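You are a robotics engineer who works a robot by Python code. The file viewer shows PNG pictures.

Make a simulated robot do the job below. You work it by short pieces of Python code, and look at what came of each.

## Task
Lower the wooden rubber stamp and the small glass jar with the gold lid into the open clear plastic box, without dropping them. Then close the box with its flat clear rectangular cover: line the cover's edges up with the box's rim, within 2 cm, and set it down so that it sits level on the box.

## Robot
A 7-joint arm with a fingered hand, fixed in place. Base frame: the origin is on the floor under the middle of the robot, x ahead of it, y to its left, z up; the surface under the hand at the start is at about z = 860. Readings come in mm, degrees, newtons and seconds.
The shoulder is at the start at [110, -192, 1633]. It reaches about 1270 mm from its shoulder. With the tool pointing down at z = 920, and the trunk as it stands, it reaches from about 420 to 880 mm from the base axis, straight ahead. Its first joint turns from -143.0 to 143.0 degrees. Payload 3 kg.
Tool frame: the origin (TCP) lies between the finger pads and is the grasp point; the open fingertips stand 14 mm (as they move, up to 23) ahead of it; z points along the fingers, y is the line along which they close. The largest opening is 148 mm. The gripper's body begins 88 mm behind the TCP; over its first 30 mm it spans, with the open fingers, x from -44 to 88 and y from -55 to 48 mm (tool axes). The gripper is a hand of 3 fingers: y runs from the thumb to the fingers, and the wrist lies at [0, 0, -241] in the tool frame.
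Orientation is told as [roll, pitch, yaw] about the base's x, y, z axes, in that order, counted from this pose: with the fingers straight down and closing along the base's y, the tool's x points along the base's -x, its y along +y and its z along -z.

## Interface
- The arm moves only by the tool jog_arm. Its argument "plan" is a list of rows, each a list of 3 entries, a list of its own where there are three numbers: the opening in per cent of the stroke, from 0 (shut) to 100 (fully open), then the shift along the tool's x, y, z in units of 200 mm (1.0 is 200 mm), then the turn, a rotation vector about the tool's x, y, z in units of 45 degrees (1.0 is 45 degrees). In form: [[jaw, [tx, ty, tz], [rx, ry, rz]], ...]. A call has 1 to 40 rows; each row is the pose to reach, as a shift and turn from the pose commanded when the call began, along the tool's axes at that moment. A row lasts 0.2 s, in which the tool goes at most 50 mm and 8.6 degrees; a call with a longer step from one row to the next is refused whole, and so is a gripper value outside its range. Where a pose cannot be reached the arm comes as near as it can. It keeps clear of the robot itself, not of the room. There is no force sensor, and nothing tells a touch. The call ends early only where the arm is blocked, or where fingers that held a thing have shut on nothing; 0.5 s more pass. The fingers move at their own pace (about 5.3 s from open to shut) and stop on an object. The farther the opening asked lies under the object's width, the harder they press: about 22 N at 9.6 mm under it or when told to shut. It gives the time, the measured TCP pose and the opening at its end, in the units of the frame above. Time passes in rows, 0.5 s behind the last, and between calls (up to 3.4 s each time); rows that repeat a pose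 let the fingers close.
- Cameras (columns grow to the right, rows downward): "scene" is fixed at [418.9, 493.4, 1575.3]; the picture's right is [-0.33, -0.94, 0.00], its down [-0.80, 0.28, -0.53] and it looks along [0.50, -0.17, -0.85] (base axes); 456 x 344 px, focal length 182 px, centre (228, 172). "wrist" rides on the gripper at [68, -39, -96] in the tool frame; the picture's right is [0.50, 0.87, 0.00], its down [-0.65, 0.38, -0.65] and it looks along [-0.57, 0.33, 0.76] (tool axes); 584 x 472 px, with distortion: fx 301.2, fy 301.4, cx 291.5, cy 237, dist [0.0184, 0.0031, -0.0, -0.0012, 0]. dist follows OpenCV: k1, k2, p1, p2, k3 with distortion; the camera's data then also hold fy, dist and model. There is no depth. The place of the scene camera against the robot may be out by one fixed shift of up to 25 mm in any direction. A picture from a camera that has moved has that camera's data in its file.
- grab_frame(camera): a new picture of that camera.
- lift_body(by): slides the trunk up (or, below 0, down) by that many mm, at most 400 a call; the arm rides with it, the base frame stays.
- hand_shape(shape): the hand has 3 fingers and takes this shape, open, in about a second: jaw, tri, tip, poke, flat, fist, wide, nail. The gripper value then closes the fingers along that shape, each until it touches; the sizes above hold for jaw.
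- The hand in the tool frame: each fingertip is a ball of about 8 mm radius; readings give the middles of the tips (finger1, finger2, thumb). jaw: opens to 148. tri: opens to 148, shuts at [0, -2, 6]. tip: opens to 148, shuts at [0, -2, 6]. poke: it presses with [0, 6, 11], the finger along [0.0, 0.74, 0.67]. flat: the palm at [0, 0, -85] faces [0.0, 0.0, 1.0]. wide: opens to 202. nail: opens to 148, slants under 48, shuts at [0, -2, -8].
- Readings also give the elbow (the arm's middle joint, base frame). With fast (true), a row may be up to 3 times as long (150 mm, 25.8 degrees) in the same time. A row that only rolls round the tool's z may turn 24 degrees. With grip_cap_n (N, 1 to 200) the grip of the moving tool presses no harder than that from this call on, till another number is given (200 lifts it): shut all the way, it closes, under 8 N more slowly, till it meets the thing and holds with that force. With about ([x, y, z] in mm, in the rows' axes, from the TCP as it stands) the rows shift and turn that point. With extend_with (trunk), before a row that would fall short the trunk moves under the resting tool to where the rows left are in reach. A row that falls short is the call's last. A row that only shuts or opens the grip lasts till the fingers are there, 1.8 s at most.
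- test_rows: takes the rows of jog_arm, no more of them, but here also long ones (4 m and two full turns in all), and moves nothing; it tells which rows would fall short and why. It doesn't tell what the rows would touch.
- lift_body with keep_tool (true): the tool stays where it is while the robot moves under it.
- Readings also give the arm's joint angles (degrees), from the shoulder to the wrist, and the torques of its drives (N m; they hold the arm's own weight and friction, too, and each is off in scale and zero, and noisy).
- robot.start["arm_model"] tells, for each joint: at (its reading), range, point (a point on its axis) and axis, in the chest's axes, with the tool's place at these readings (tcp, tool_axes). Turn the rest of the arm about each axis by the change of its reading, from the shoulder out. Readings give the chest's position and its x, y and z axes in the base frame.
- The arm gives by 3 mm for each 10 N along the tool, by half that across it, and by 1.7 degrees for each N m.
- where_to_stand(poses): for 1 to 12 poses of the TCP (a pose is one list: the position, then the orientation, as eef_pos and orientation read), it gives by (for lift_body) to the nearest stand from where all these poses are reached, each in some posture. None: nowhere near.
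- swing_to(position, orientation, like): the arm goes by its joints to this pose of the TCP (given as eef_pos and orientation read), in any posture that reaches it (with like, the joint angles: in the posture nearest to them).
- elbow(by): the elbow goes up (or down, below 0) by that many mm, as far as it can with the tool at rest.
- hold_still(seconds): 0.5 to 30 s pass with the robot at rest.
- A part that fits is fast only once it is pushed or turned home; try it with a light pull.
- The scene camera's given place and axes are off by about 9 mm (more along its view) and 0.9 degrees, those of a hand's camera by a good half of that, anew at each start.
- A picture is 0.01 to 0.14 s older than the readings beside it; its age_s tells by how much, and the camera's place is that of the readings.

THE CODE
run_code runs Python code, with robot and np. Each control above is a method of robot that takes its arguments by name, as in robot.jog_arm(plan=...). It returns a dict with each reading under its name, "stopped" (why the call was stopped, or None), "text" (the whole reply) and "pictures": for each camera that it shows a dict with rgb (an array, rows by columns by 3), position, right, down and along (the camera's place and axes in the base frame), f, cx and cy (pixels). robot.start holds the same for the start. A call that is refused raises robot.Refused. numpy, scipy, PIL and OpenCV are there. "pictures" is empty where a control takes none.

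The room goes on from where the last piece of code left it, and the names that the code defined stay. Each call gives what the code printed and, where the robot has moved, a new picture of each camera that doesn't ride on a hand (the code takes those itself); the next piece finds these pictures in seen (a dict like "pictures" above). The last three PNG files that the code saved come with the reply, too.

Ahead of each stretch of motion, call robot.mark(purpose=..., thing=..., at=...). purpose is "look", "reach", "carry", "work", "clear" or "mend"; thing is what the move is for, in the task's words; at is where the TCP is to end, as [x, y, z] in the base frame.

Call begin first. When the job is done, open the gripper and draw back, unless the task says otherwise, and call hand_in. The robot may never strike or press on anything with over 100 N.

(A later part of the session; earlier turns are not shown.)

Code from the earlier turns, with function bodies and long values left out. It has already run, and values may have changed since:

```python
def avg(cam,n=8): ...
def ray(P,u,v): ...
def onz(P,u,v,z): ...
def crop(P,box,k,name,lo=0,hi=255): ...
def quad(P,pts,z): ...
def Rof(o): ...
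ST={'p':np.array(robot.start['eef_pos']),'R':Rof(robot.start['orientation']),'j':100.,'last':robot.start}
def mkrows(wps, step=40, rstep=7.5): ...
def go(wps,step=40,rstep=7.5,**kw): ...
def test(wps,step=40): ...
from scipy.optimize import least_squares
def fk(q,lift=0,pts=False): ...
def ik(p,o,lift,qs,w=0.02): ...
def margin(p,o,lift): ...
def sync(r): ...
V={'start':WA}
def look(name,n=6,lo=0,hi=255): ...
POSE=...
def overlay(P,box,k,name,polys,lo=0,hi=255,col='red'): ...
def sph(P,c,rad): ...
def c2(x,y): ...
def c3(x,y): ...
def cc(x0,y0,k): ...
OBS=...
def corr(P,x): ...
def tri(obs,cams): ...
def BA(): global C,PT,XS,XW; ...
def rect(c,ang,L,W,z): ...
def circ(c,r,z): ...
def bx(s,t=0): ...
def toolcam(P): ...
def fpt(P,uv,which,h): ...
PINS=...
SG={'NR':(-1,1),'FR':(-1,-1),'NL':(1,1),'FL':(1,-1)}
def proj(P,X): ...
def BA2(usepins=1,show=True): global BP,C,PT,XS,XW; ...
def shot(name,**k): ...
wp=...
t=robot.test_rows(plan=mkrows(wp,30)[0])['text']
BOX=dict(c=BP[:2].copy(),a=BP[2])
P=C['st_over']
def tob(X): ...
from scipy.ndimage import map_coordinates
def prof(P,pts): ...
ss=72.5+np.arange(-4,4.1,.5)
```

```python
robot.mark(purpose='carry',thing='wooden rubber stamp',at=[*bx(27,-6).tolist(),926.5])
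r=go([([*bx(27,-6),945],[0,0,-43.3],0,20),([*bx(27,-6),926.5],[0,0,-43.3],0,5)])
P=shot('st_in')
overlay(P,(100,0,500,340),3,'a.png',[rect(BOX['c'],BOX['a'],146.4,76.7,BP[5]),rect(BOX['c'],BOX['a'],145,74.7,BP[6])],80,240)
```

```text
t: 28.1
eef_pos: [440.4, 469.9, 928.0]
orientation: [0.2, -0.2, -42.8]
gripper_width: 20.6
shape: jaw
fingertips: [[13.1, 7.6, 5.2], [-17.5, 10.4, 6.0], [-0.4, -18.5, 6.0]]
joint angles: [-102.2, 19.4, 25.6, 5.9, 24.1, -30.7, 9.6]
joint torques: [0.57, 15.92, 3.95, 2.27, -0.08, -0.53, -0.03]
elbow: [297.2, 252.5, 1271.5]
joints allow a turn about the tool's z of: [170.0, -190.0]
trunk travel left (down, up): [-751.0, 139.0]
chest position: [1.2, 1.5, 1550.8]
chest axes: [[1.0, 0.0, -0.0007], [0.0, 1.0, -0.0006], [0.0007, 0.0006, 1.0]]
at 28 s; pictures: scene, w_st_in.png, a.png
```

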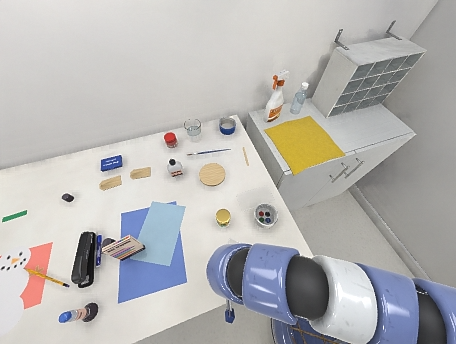

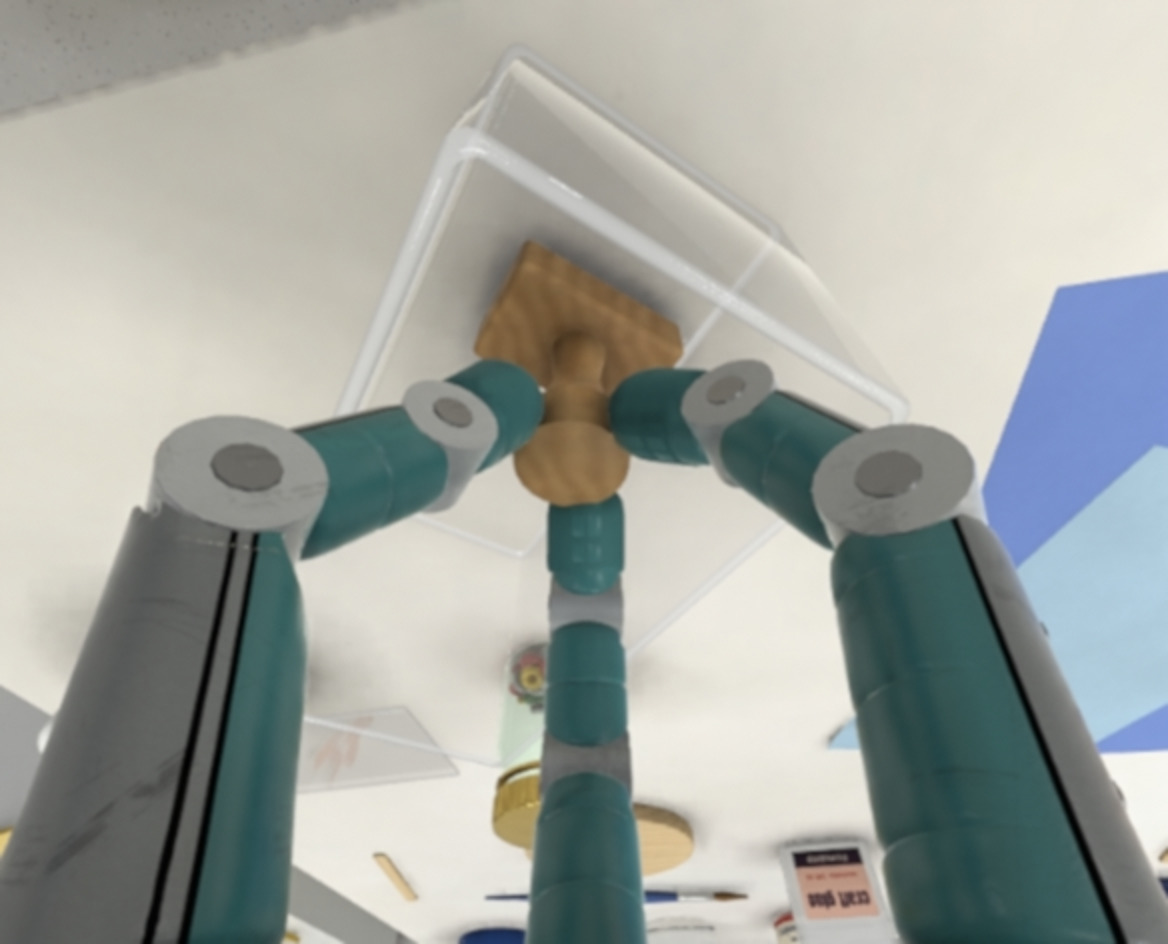

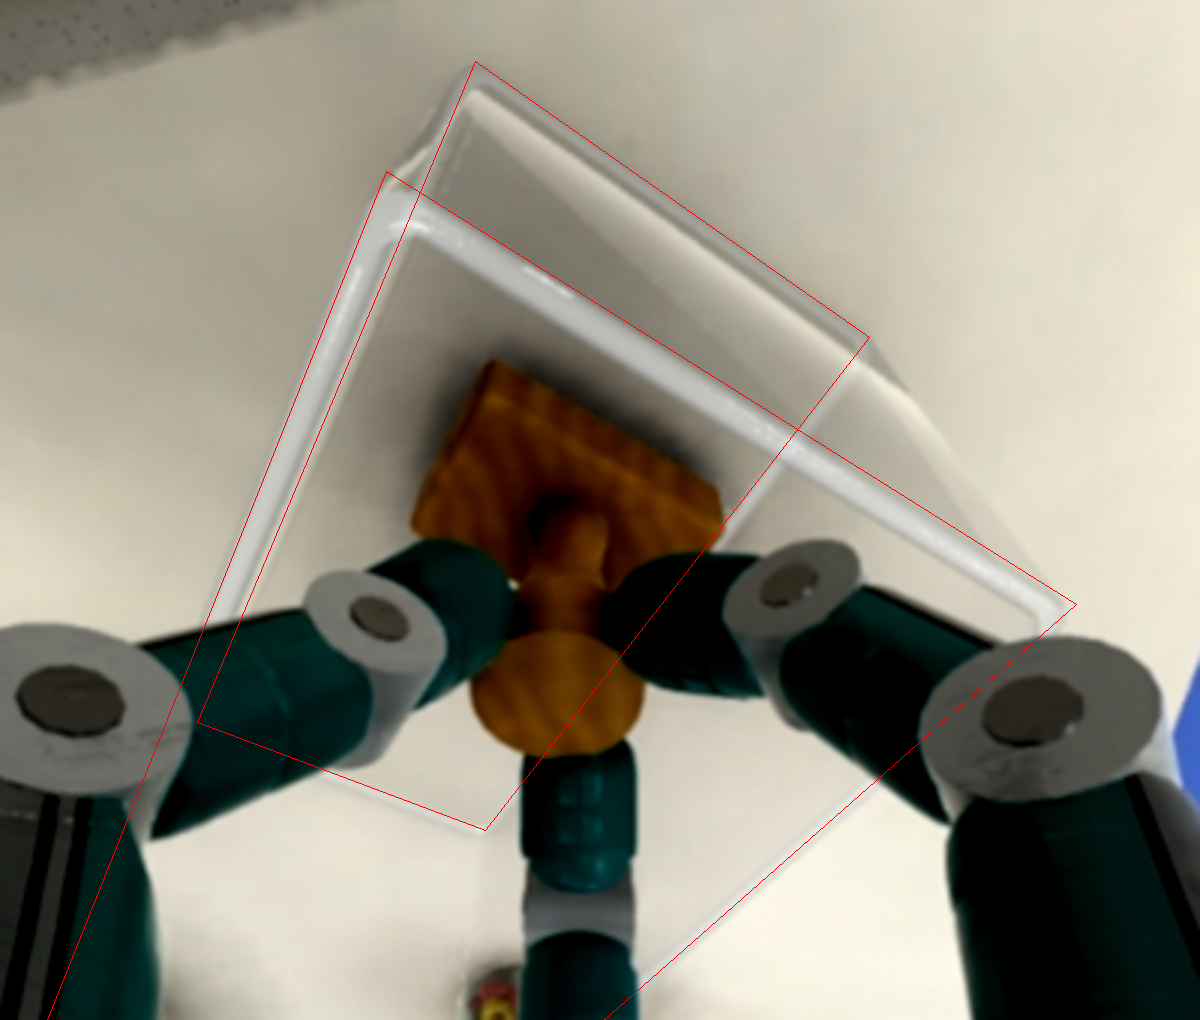

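```python
robot.mark(purpose='clear',thing='wooden rubber stamp',at=[*bx(27,-6).tolist(),975])
r=go([([*bx(27,-6),927.5],[0,0,-43.3],17.5),([*bx(27,-6),935],[0,0,-43.3],19.5,3)])
P=shot('st_rel')
overlay(P,(100,0,500,340),3,'a.png',[rect(BOX['c'],BOX['a'],146.4,76.7,BP[5]),rect(BOX['c'],BOX['a'],145,74.7,BP[6])],80,240)
```

```text
t: 29.6
eef_pos: [441.0, 470.4, 934.8]
orientation: [0.2, -0.2, -42.8]
gripper_width: 29.0
shape: jaw
fingertips: [[18.4, 11.5, 5.8], [-19.7, 12.0, 6.5], [-0.7, -23.1, 5.8]]
joint angles: [-102.7, 19.2, 26.0, 6.2, 24.6, -31.0, 9.8]
joint torques: [0.44, 18.09, 4.44, 5.08, -0.05, 0.03, -0.04]
elbow: [300.0, 254.5, 1271.1]
joints allow a turn about the tool's z of: [170.0, -190.0]
trunk travel left (down, up): [-751.0, 139.0]
chest position: [1.3, 1.6, 1550.7]
chest axes: [[1.0, 0.0, -0.0008], [0.0, 1.0, -0.0006], [0.0008, 0.0006, 1.0]]
at 30 s; pictures: scene, w_st_rel.png, a.png
```

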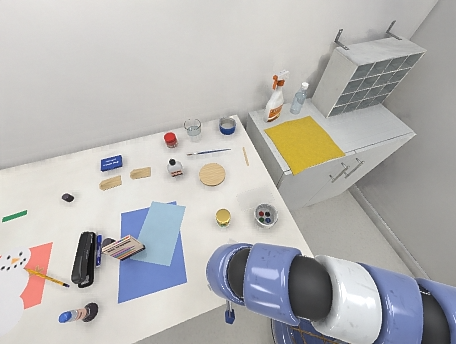

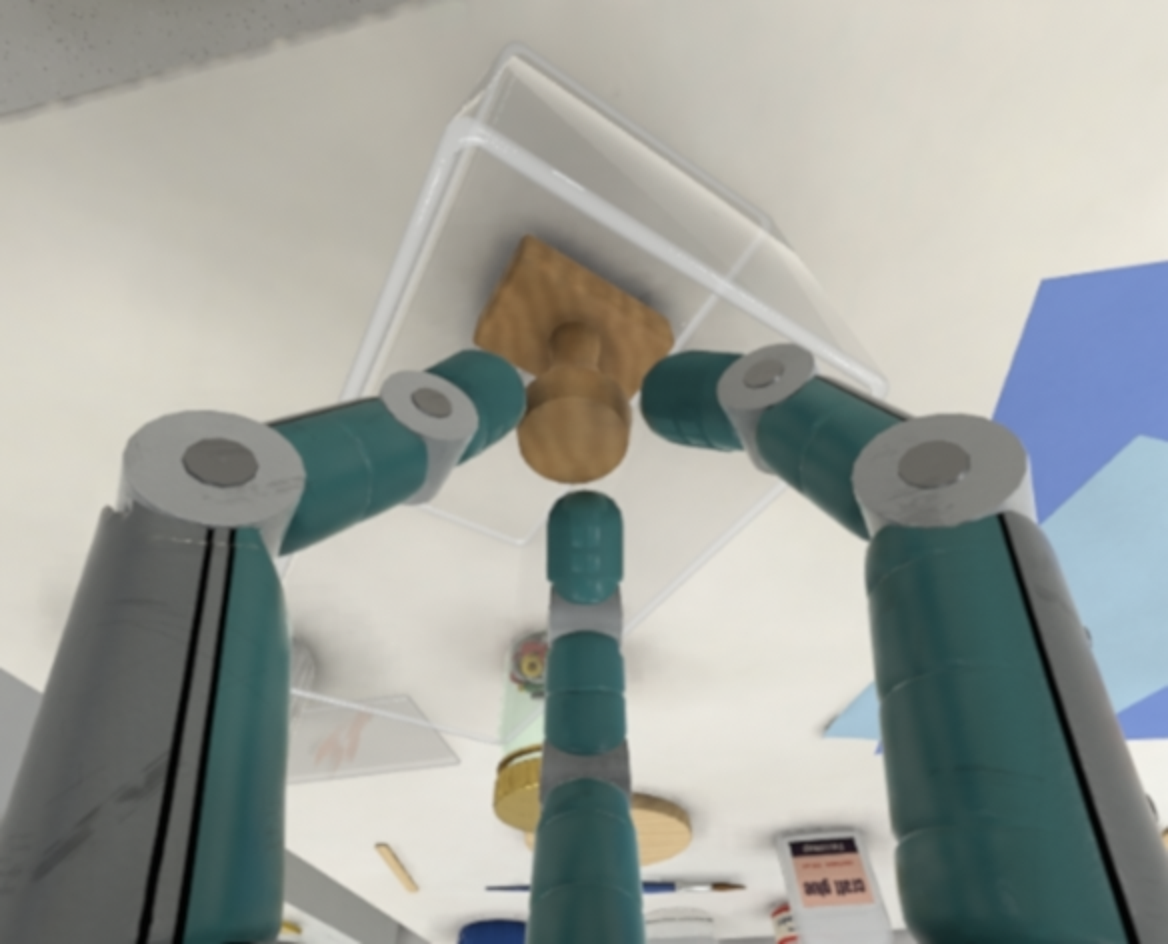

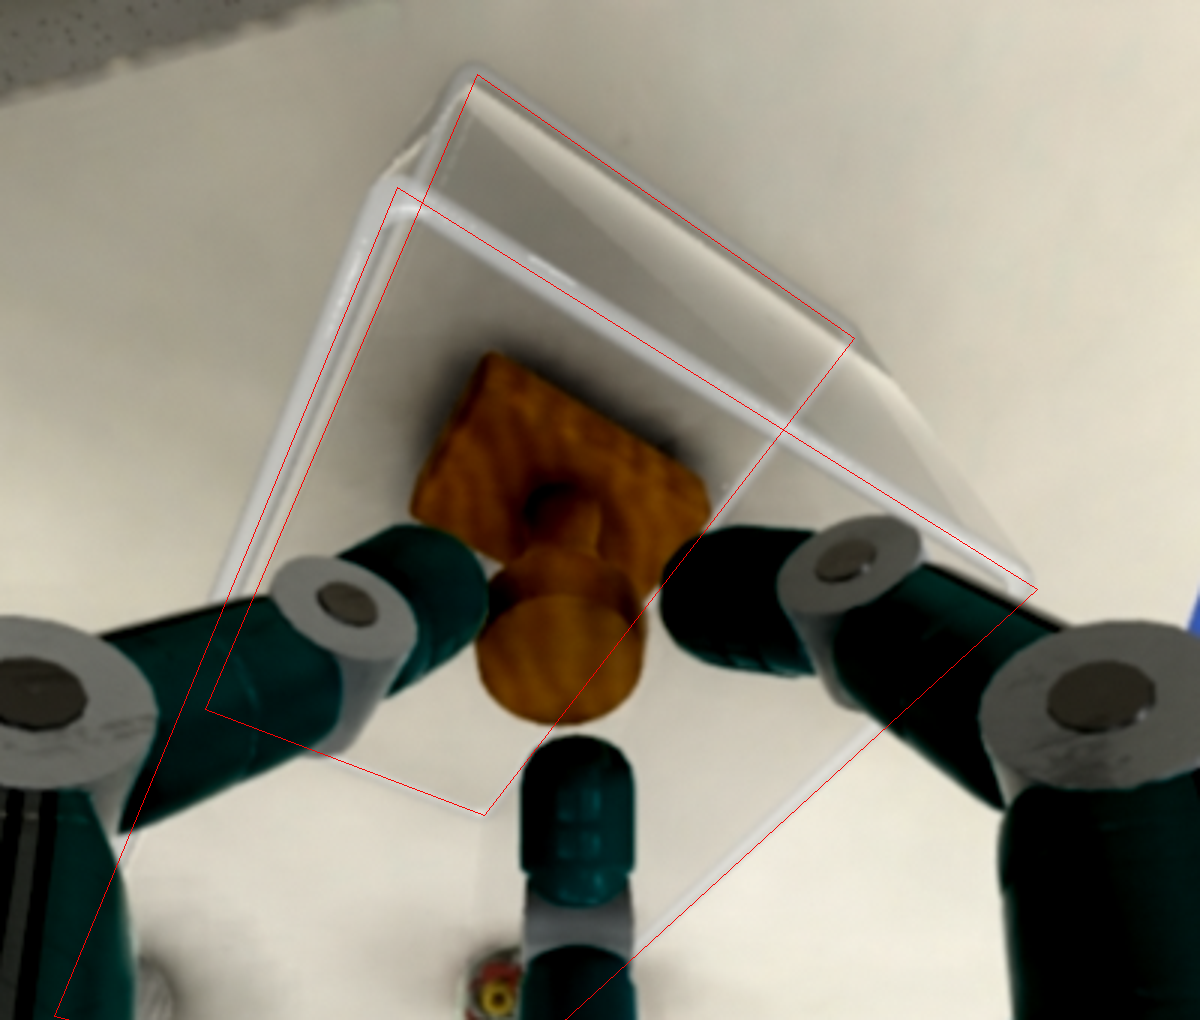

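```python
TIPS={'st_hi':[[71.6,41.8,6.4],[-71.4,41.4,6.4],[-.1,-82.8,5.9]],'st_mid':[[29.2,15.8,5.3],[-27.2,15.5,4.3],[.2,-33.4,5.6]],'st_rel':ST['last']['fingertips']}
robot.mark(purpose='reach',thing='small glass jar with the gold lid',at=[618.5,420,935])
wp=[([*bx(27,-6),950],[0,0,-43.3],21,8),([*bx(24,-8),975],[0,0,-43.3],26,14),([500,455,988],[0,0,-43.3],33,32),([585,428,985],[0,0,-43.3],43,32),([618.5,420,962],[0,0,-43.3],47,22)]
t=robot.test_rows(plan=mkrows(wp,30)[0])['text']; print(t)
if t.startswith('every'):
    r=go(wp); P=shot('jar_hi'); TIPS['jar_hi']=r['fingertips']
    overlay(P,(170,90,410,310),5,'a.png',[circ(PT['jar'],26.3,931.4),circ(PT['jar'],27,862)])
```

```text
every row is in reach
fingertips at the last pose, as now bent (base frame): [[611.0, 441.0, 956.0], [640.0, 415.0, 956.0], [602.0, 403.0, 956.0]]
t: 32.4
eef_pos: [618.7, 420.5, 962.6]
orientation: [0.2, -0.3, -42.8]
gripper_width: 68.7
shape: jaw
fingertips: [[36.1, 21.5, 5.9], [-37.3, 21.0, 5.9], [-0.4, -42.1, 6.8]]
joint angles: [-72.6, 24.9, 14.8, 2.2, 7.2, -28.4, -3.8]
joint torques: [-0.12, 22.71, -0.57, 5.5, -0.09, -0.37, 0.08]
elbow: [432.6, 248.2, 1329.7]
joints allow a turn about the tool's z of: [170.0, -180.0]
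trunk travel left (down, up): [-751.0, 139.0]
chest position: [0.8, 0.5, 1550.4]
chest axes: [[1.0, 0.0, -0.0013], [0.0, 1.0, -0.0006], [0.0013, 0.0006, 1.0]]
at 32 s; pictures: scene, w_jar_hi.png, a.png
```

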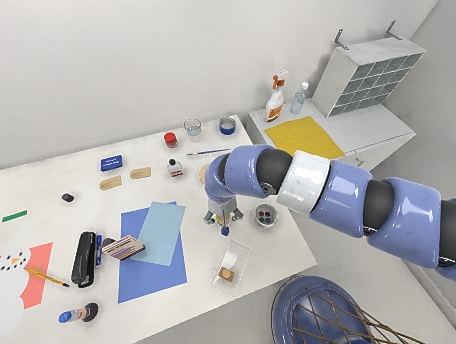

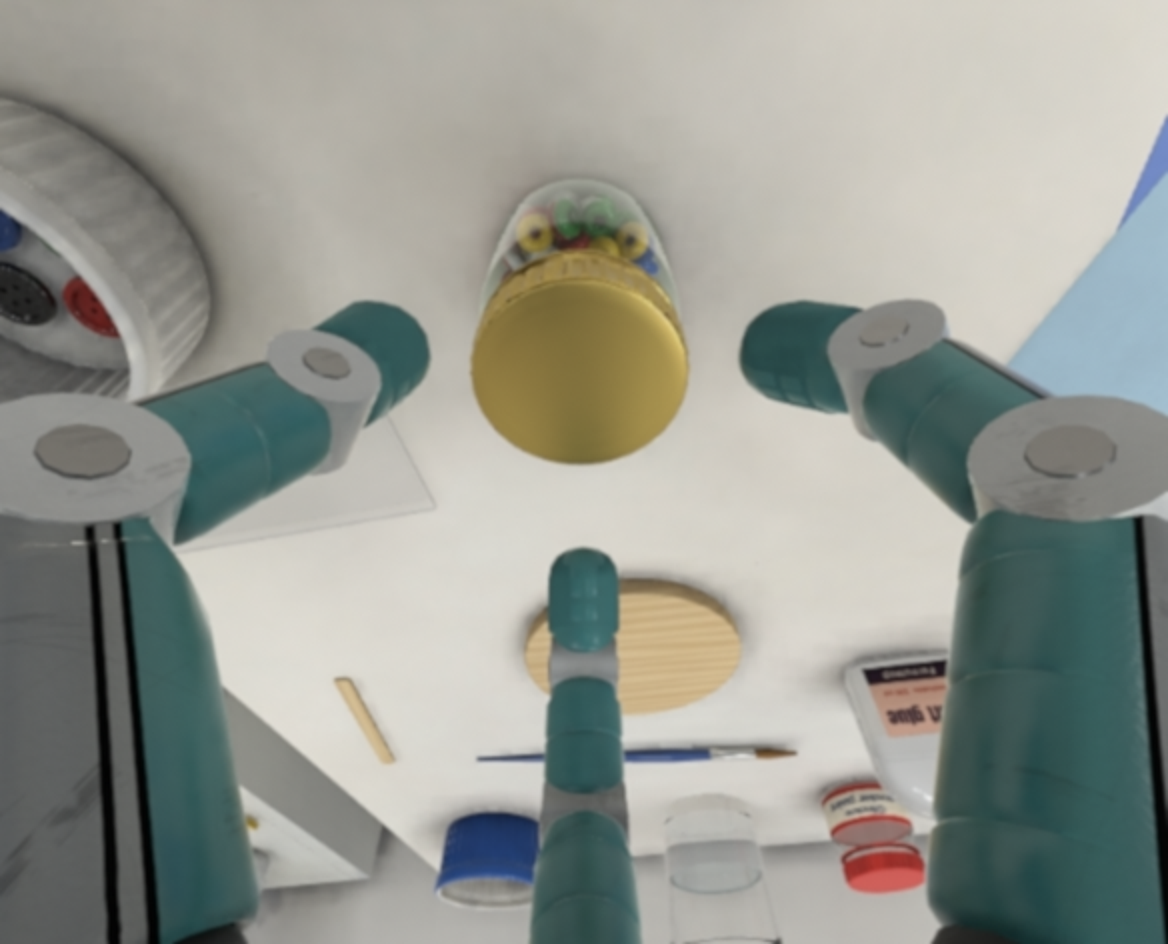

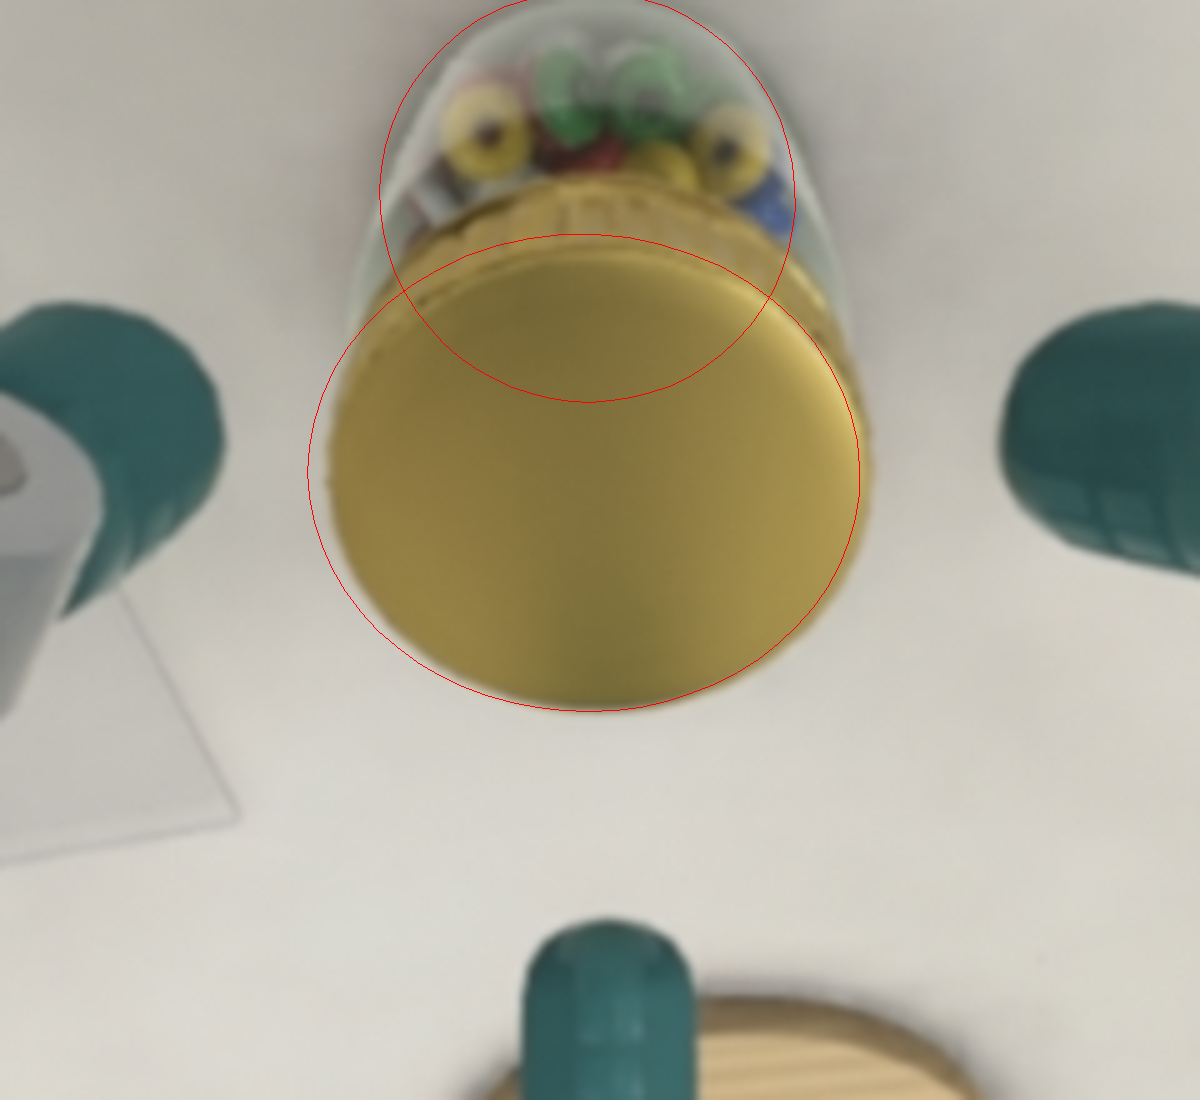

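```python
def sil_pts(k,tip,a0,a1):
    P=V[k]; T=toolcam(P); c=proj(T,np.array(tip))[0]; D=(np.array(tip)-T['position'])@T['along']; rp=8*301/D; out=[]
    img=P['rgb'][...,0]
    for a in np.radians(np.linspace(a0,a1,9)):
        rs=np.linspace(.5*rp,1.5*rp,80); u=c[0]+rs*np.cos(a); v=c[1]-rs*np.sin(a); g=map_coordinates(img,[v,u],order=1)
        i=np.argmax(np.convolve(np.gradient(g),np.ones(5),'same')); out.append((u[i],v[i]))
    return out
SIL=[]
for k,tp in TIPS.items():
    for i,(a0,a1) in enumerate(((130,200),(20,160),(-20,50))):
        if k=='st_rel' and i==2: a0=20
        if k=='st_hi' and i!=1: a0,a1=((150,205) if i==0 else (-25,30))
        SIL.append((k,i,np.array(tp[i]),sil_pts(k,tp[i],a0,a1)))
def silres(x,rad):
    global XW
    keep=XW; XW=x; T=toolcam(V['mid']); XW=keep; out=[]
    for k,i,tip,pts in SIL:
        rr=[]
        for uv in pts:
            d=ray(T,*uv); d/=np.linalg.norm(d); rr.append(np.linalg.norm(np.cross(tip-T['position'],d))-rad)
        out.append(rr)
    return np.array(out)
XWb=XW.copy()
print(silres(XWb,8))
r_=least_squares(lambda x:np.r_[silres(x[:6],x[6]).ravel()/1.,(x[3:6]-XWb[3:])/.13],np.r_[XWb,8]); print(r_.x.round(2).tolist(),np.sqrt(np.diag(np.linalg.inv(r_.jac.T@r_.jac)))); print(silres(r_.x[:6],r_.x[6]))
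```

```text
[[ 0.8  0.7  0.5  0.6  0.4  0.4  0.4  0.5  0.5]
 [ 0.6  0.5 -0.2 -0.  -0.4 -0.  -0.4  0.2  0.5]
 [ 0.7  0.7  0.6  0.6  0.7  0.8  0.8  0.9  1.1]
 [ 0.   0.   0.1 -0.2 -0.4 -0.6 -0.5 -0.4 -0.4]
 [ 1.2  1.   0.8  0.1  0.1  0.1  0.1  0.1  0.2]
 [ 0.9  1.   1.   1.   1.2  1.   0.9  1.   0.8]
 [ 1.5  1.5  1.   0.3  0.1  0.  -0.2 -0.4 -0.7]
 [ 0.6  0.4  0.2 -0.2 -0.2 -0.2  0.3  0.6  0.8]
 [ 1.1  1.2  1.3  1.4  1.4  1.5  1.6  1.7  1.7]
 [ 0.9  0.4  0.1 -0.4 -0.5 -0.8 -0.9 -1.1 -1.2]
 [ 1.5  1.2  0.7  0.4  0.1 -0.   0.2  0.2  0.3]
 [-0.8 -0.6 -0.5 -0.4 -0.3 -0.1  0.3  0.4  0.6]]
[-1.35, -0.33, 2.99, 0.25, 0.48, 0.06, 8.38] [0.3 0.4 0.7 0.1 0.1 0.1 0.2]
[[ 0.6  0.6  0.5  0.6  0.5  0.5  0.7  0.7  0.8]
 [-0.1 -0.1 -0.7 -0.5 -0.7 -0.3 -0.5  0.2  0.5]
 [ 0.5  0.4  0.3  0.2  0.2  0.3  0.2  0.2  0.4]
 [-0.3 -0.2 -0.  -0.3 -0.4 -0.5 -0.4 -0.3 -0.2]
 [ 0.3  0.2  0.1 -0.5 -0.4 -0.3 -0.2 -0.1  0.1]
 [ 0.4  0.5  0.3  0.3  0.4  0.2  0.1  0.2 -0. ]
 [ 1.2  1.2  0.8  0.2  0.1  0.  -0.1 -0.3 -0.6]
 [-0.2 -0.4 -0.5 -0.9 -0.8 -0.6  0.   0.4  0.7]
 [ 0.3  0.4  0.5  0.6  0.6  0.7  0.8  0.9  0.9]
 [ 0.6  0.2 -0.1 -0.4 -0.5 -0.7 -0.8 -0.9 -1. ]
 [ 0.7  0.5 -0.  -0.2 -0.4 -0.4 -0.1  0.1  0.2]
 [-1.2 -1.1 -1.1 -1.1 -1.  -0.8 -0.5 -0.4 -0.2]]
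at 32 s; pictures: none, as the robot has not moved
```

```python
XW=np.array([-1.15,-.5,2.8,.2,.46,.05])
g=[619.2,421.3,933]
robot.mark(purpose='reach',thing='small glass jar with the gold lid',at=g)
r=go([(g,[0,0,-43.3],42,10),(g,[0,0,-43.3],0)],grip_cap_n=10)
P=shot('jar_grip'); p,R=POSE['jar_grip']
overlay(P,(170,90,410,310),5,'a.png',[circ(g,25.8,930.7),circ(g,25.8,919),circ(g,27,862)]+[sph(P,p+R@np.array(t),8) for t in r['fingertips']])
```

```text
t: 34.7
eef_pos: [618.9, 421.2, 933.6]
orientation: [0.2, -0.2, -42.8]
gripper_width: 48.4
shape: jaw
fingertips: [[26.8, 14.7, 5.3], [-27.5, 16.6, 6.3], [0.2, -31.6, 5.9]]
joint angles: [-67.1, 25.0, 11.0, 1.2, 5.4, -26.8, -2.3]
joint torques: [-0.45, 26.7, -0.44, 6.66, 0.05, 0.2, -0.07]
elbow: [441.0, 250.1, 1317.3]
joints allow a turn about the tool's z of: [170.0, -180.0]
trunk travel left (down, up): [-751.0, 139.0]
chest position: [1.1, 0.5, 1550.4]
chest axes: [[1.0, 0.0, -0.0015], [0.0, 1.0, -0.0006], [0.0015, 0.0006, 1.0]]
at 35 s; pictures: scene, w_jar_grip.png, a.png
```

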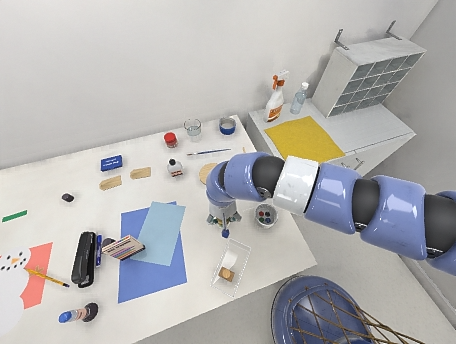

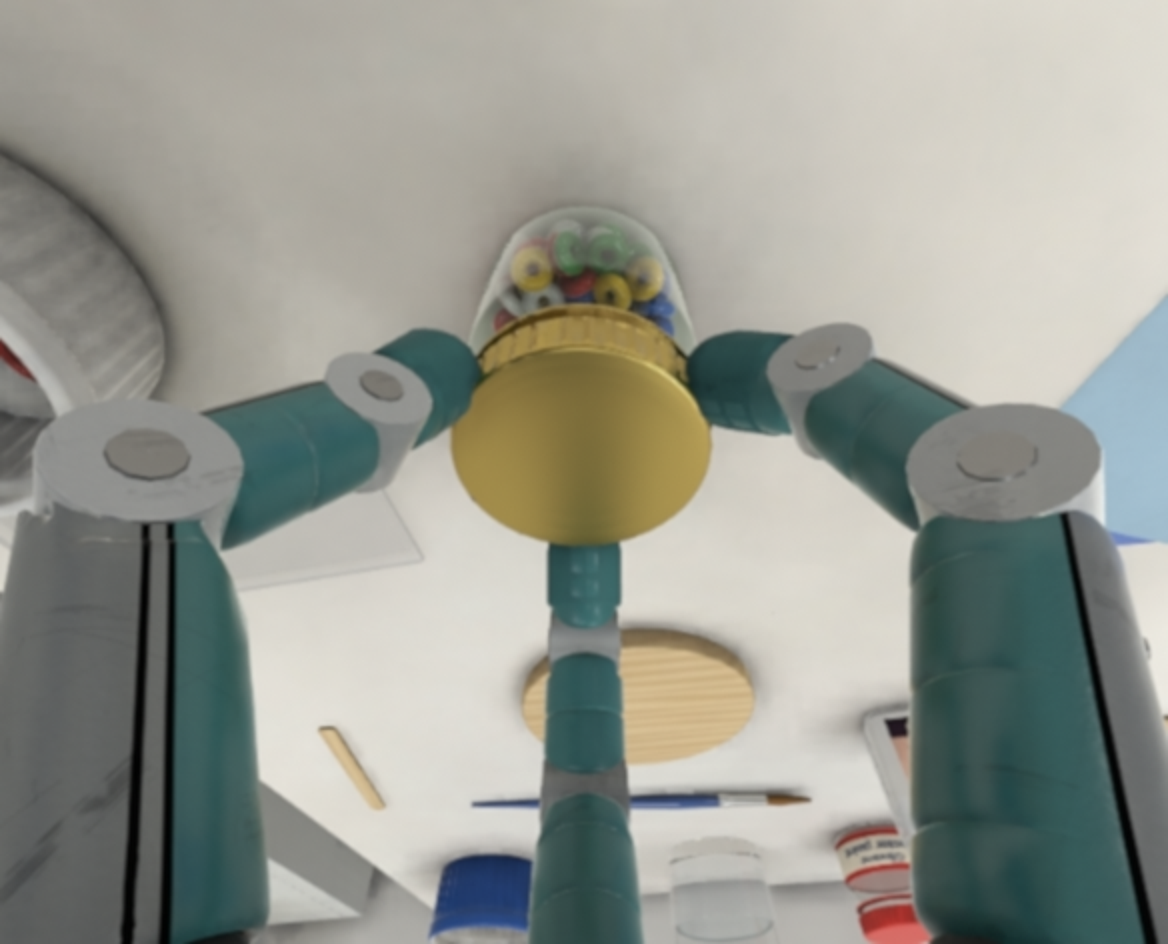

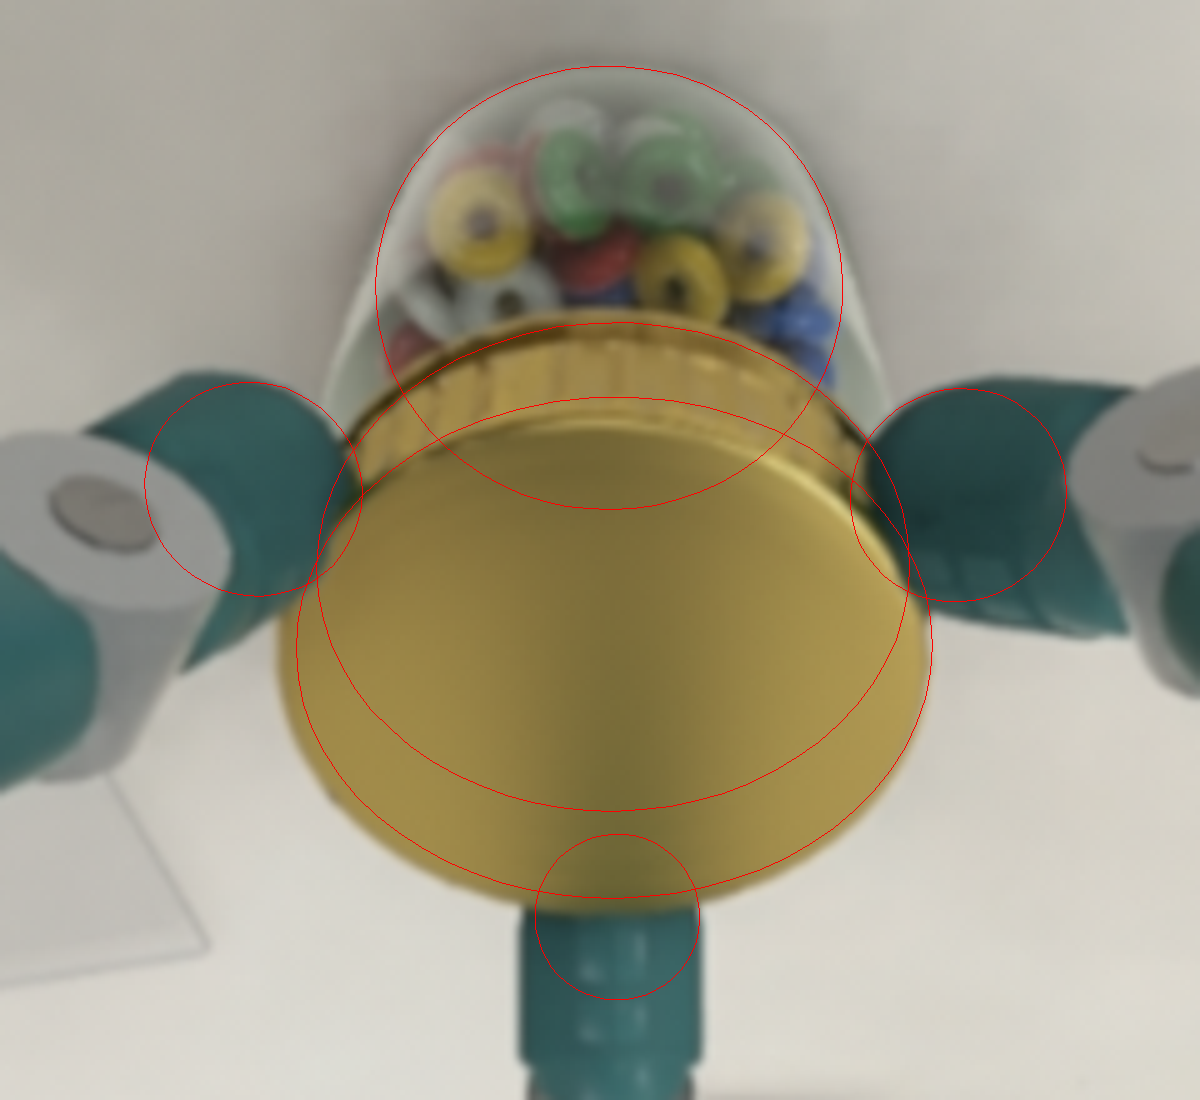

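```python
Y=[0,0,-43.5]
robot.mark(purpose='carry',thing='small glass jar with the gold lid',at=[*bx(-22.5,-8).tolist(),938])
r=go([([619.2,421.3,950],Y,0,9)])
Pl=avg('wrist',2); dd=np.abs(Pl['rgb'][110:270,245:340]-V['jar_grip']['rgb'][110:270,245:340]).mean(); print('diff',dd)
wp=[([617,421.5,985],Y,0,20),([603,422.5,1025],Y,0,25),([560,427,1037],Y,0,25),([*bx(-22.5,-3),1030],Y,0,22)]
t=robot.test_rows(plan=mkrows(wp)[0])['text']; print(t)
if dd<9 and r['gripper_width']>46.5 and t.startswith('every'):
    r=go(wp)
P=shot('jar_over')
overlay(P,(100,0,500,340),3,'a.png',[rect(BOX['c'],BOX['a'],146.4,76.7,941.7),rect(BOX['c'],BOX['a'],145,74.7,861),circ(ST['p'],27,ST['p'][2]-71)],80,240)
```

```text
t: 35.6
eef_pos: [620.3, 420.8, 950.7]
orientation: [0.1, -0.2, -43.2]
gripper_width: 48.4
shape: jaw
fingertips: [[26.8, 14.7, 5.3], [-27.5, 16.6, 6.3], [0.2, -31.6, 5.9]]
joint angles: [-70.5, 25.1, 13.3, 1.6, 6.4, -27.6, -2.8]
joint torques: [0.61, 25.64, -0.91, 6.61, -0.06, 0.31, 0.03]
elbow: [437.7, 247.7, 1325.8]
joints allow a turn about the tool's z of: [170.0, -180.0]
trunk travel left (down, up): [-751.0, 139.0]
chest position: [1.1, 0.5, 1550.4]
chest axes: [[1.0, -0.0001, -0.0015], [0.0001, 1.0, -0.0006], [0.0015, 0.0006, 1.0]]
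diff 3.081144005847953
every row is in reach
fingertips at the last pose, as now bent (base frame): [[464.0, 464.0, 1024.0], [504.0, 428.0, 1024.0], [452.0, 411.0, 1024.0]]
t: 38.2
eef_pos: [473.5, 434.9, 1030.2]
orientation: [0.1, -0.2, -43.4]
gripper_width: 48.5
shape: jaw
fingertips: [[25.7, 14.8, 5.6], [-27.9, 15.3, 6.0], [0.2, -31.6, 5.9]]
joint angles: [-115.1, 23.9, 36.1, 2.5, 17.1, -31.2, -1.7]
joint torques: [-0.41, 15.97, 3.22, 6.59, -0.06, 0.26, 0.01]
elbow: [290.1, 251.1, 1364.2]
joints allow a turn about the tool's z of: [170.0, -190.0]
trunk travel left (down, up): [-751.0, 139.0]
chest position: [1.5, 1.7, 1547.2]
chest axes: [[1.0, -0.0001, -0.0008], [0.0001, 1.0, -0.0007], [0.0008, 0.0007, 1.0]]
at 38 s; pictures: scene, w_jar_over.png, a.png
```

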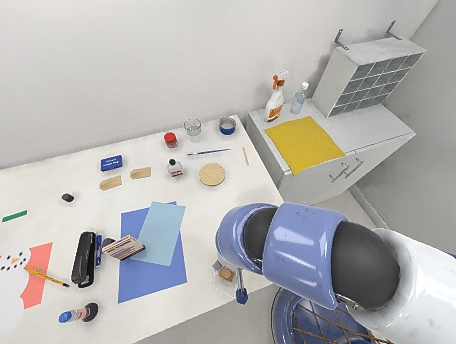

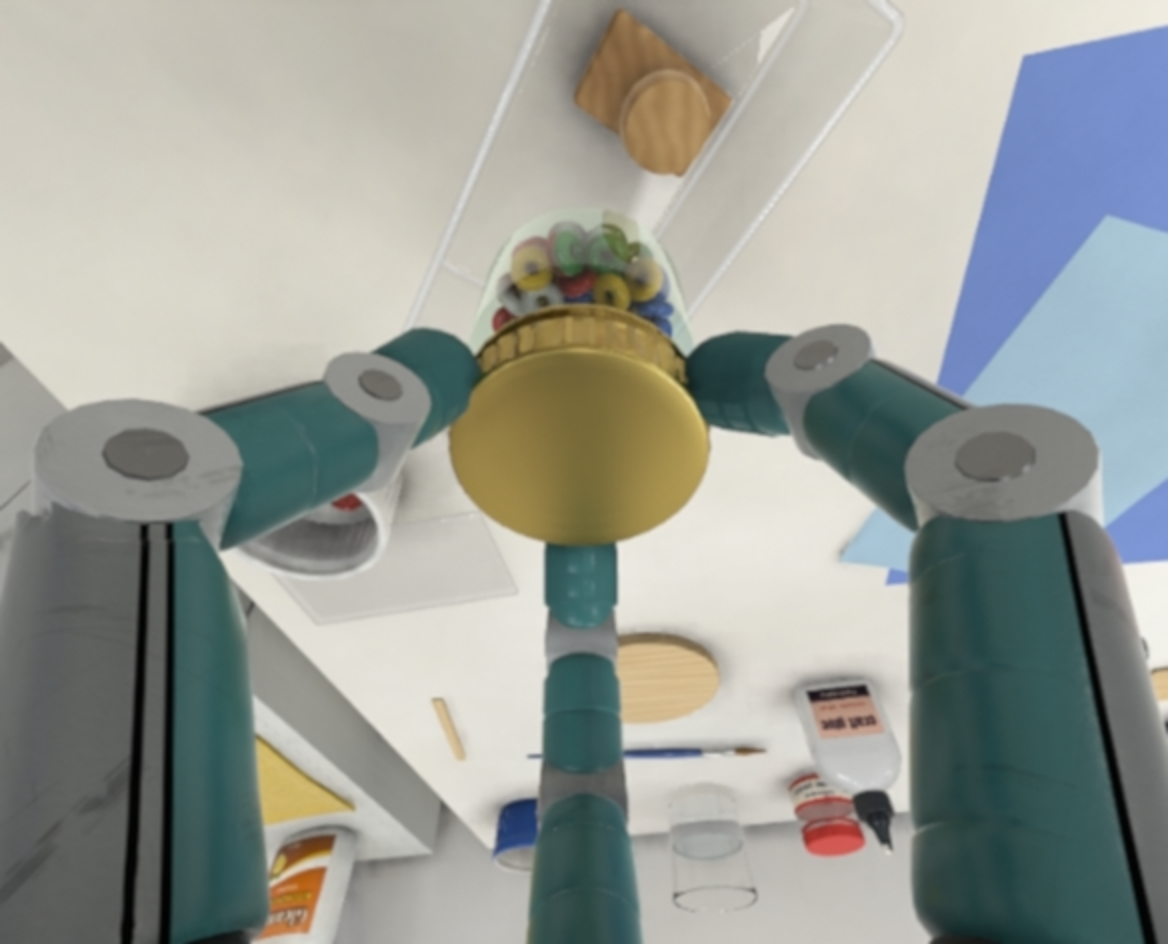

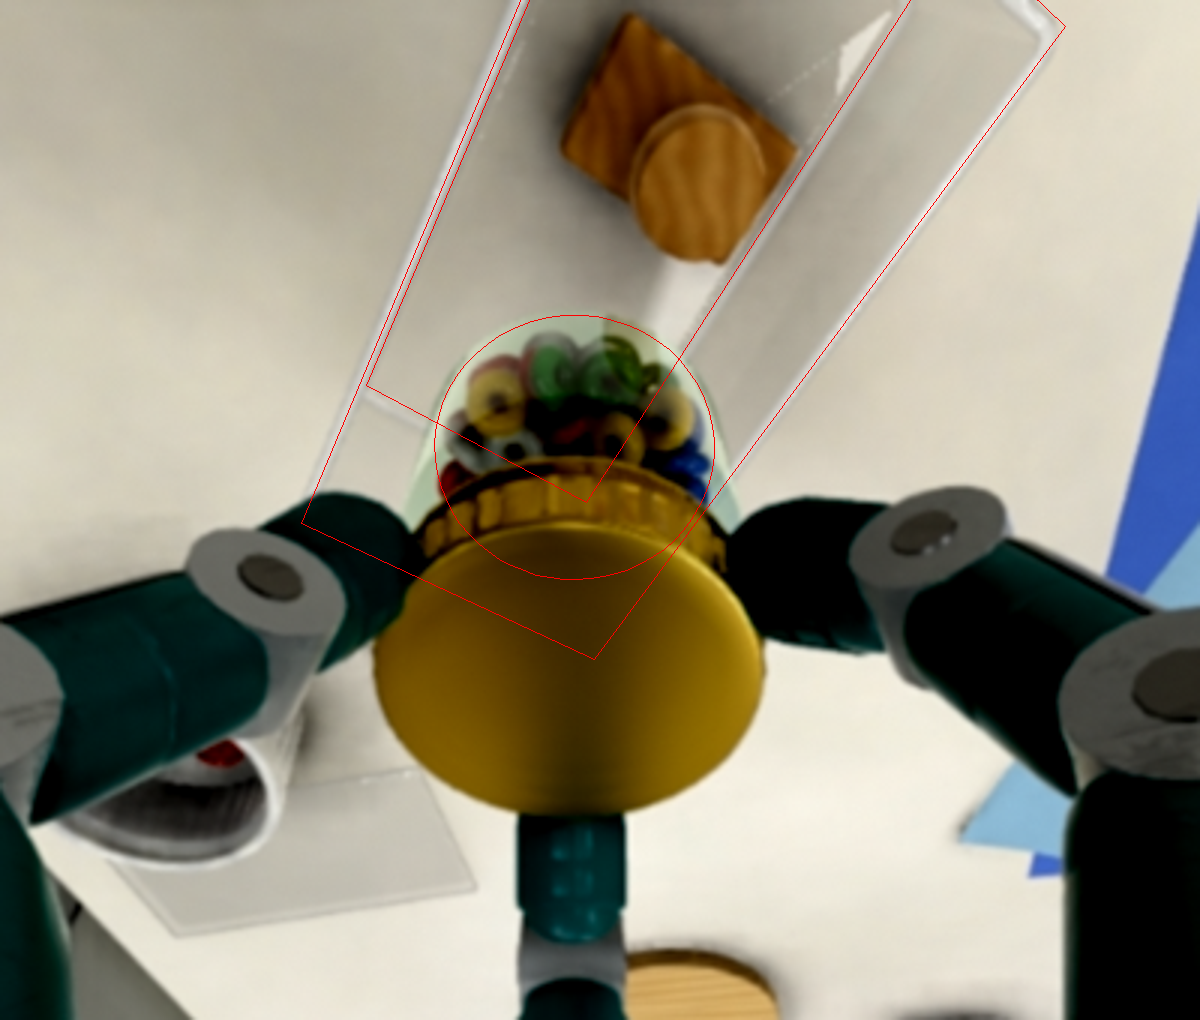

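```python
r=go([([*bx(-23,-3),995],Y,0,18),([*bx(-23,-6.5),958],Y,0,13)])
P=shot('jar_rim'); p,R=POSE['jar_rim']
def relcam(k):
    # camera rebuilt from the tool pose, so that fingers and box are in one frame
    p,R=POSE[k]; T=toolcam(V[k]); Q=dict(T); Q['position']=p+R@T['position']
    for a in ('right','down','along'): Q[a]=R@T[a]
    return Q
P=relcam('jar_rim')
print('tcp',tob(p),'tips',tob([p+R@np.array(t) for t in r['fingertips']]))
overlay(P,(100,0,584,340),3,'a.png',[rect(BOX['c'],BOX['a'],146.4,76.7,941.7),rect(BOX['c'],BOX['a'],145,74.7,861)],80,240)
```

```text
t: 40.6
eef_pos: [477.3, 438.8, 957.5]
orientation: [0.2, -0.3, -43.3]
gripper_width: 48.7
shape: jaw
fingertips: [[27.2, 14.9, 6.7], [-27.6, 15.9, 6.1], [0.2, -31.6, 5.9]]
joint angles: [-108.9, 23.3, 31.5, 0.9, 17.7, -28.1, -1.1]
joint torques: [0.69, 17.62, 2.43, 6.13, -0.12, 0.22, 0.11]
elbow: [299.8, 260.2, 1325.2]
joints allow a turn about the tool's z of: [170.0, -180.0]
trunk travel left (down, up): [-751.0, 139.0]
chest position: [1.5, 1.8, 1547.2]
chest axes: [[1.0, 0.0, -0.0009], [0.0, 1.0, -0.0007], [0.0009, 0.0007, 1.0]]
tcp [-21.6  -7.3] tips [[  5.6 -22.2]
 [-49.2 -23.2]
 [-21.4  24.3]]
at 41 s; pictures: scene, w_jar_rim.png, a.png
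```

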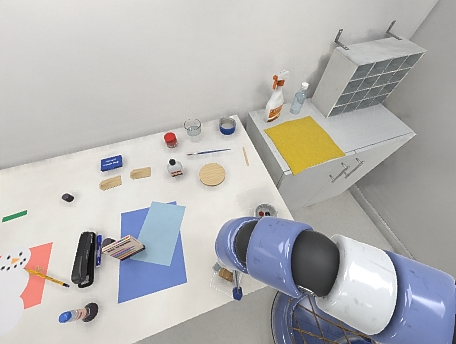

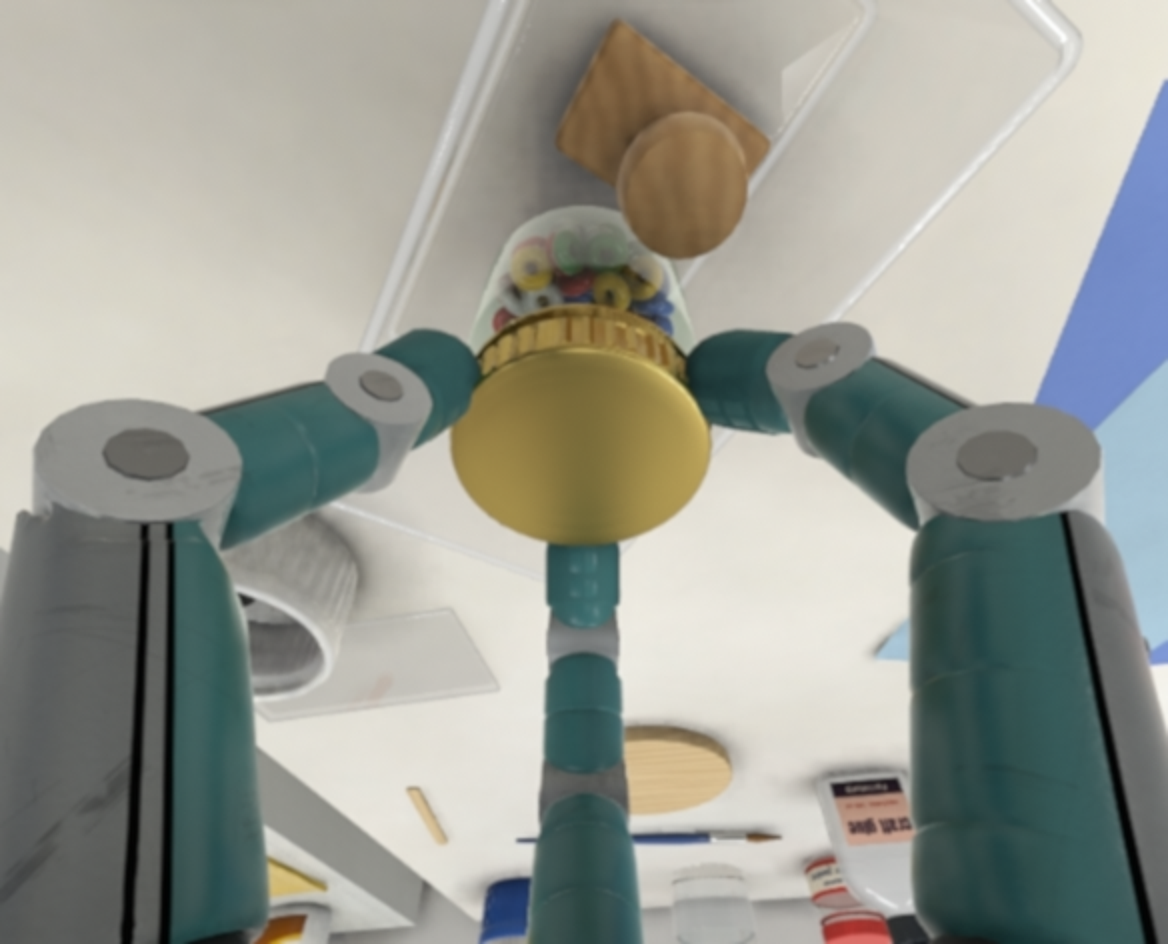

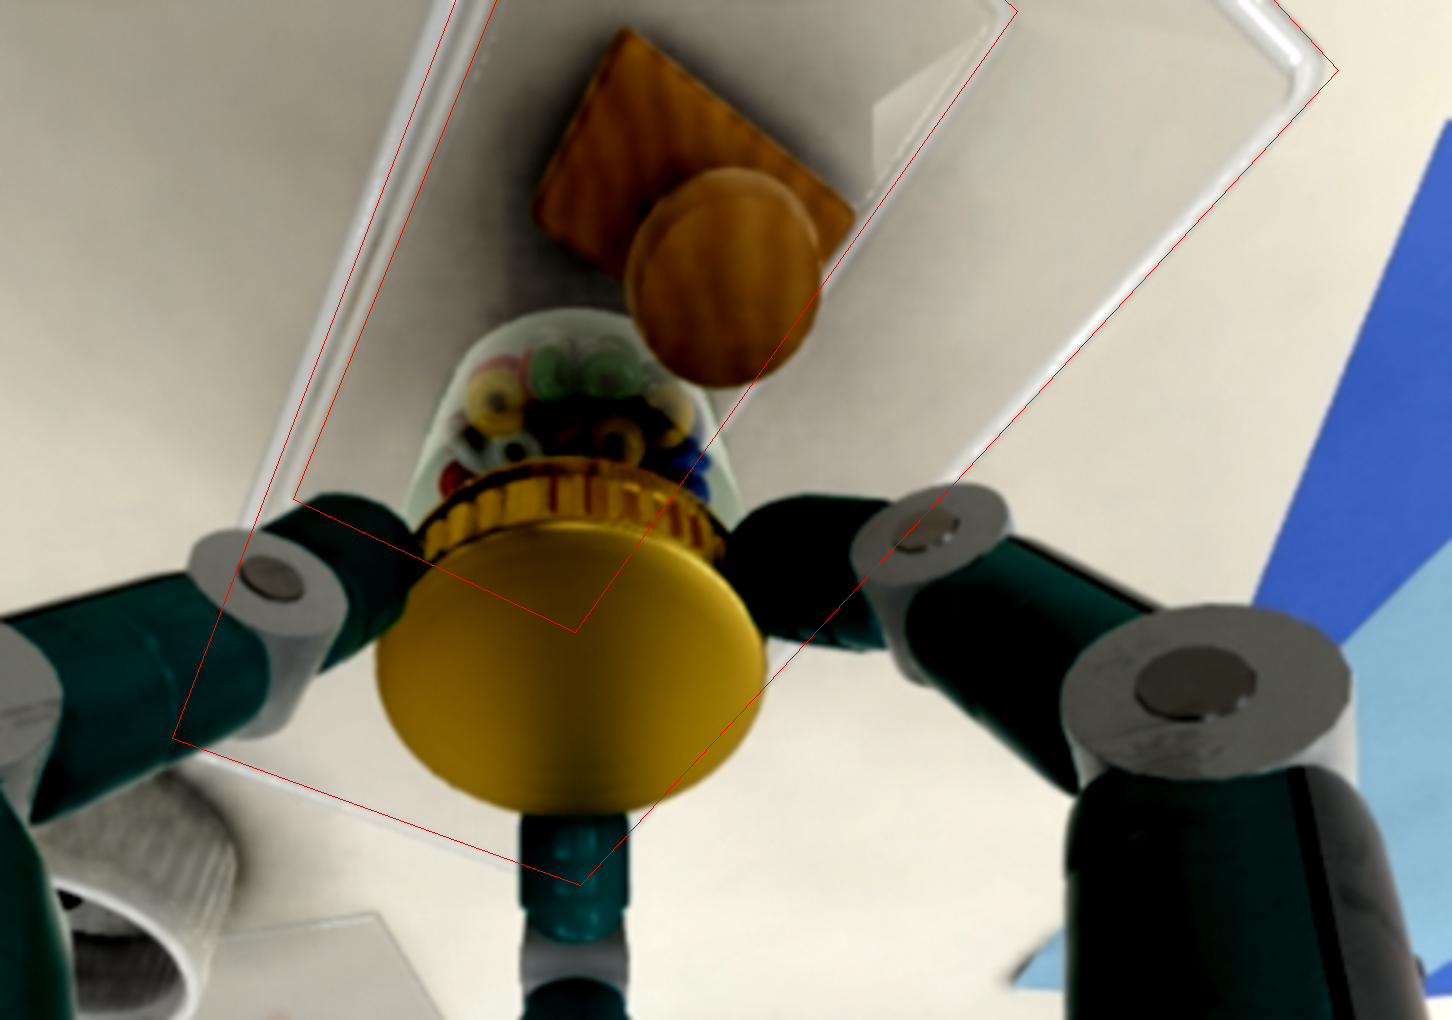

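```python
J=bx(-23,-6.3)
r=go([([*J,944],Y,0,5),([*J,937.5],Y,0,2.2)])
P=shot('jar_in'); p,R=POSE['jar_in']; P=relcam('jar_in')
print('tcp',tob(p),'tips',tob([p+R@np.array(t) for t in r['fingertips']]))
overlay(P,(100,0,584,340),3,'a.png',[rect(BOX['c'],BOX['a'],146.4,76.7,941.7),rect(BOX['c'],BOX['a'],145,74.7,861)],40,240)
```

```text
t: 42.2
eef_pos: [476.7, 437.4, 938.3]
orientation: [0.1, -0.2, -43.4]
gripper_width: 48.9
shape: jaw
fingertips: [[27.2, 14.9, 6.7], [-27.5, 15.6, 6.3], [0.2, -31.2, 5.8]]
joint angles: [-107.4, 23.1, 30.4, 0.6, 18.0, -27.3, -0.9]
joint torques: [-0.65, 12.58, 0.2, -1.97, 0.08, -1.26, 0.02]
elbow: [303.5, 258.5, 1318.5]
joints allow a turn about the tool's z of: [170.0, -180.0]
trunk travel left (down, up): [-751.0, 139.0]
chest position: [1.3, 1.6, 1547.3]
chest axes: [[1.0, 0.0, -0.0007], [0.0, 1.0, -0.0006], [0.0007, 0.0006, 1.0]]
tcp [-22.1  -5.8] tips [[  5.1 -20.8]
 [-49.6 -21.4]
 [-21.9  25.3]]
at 42 s; pictures: scene, w_jar_in.png, a.png
```

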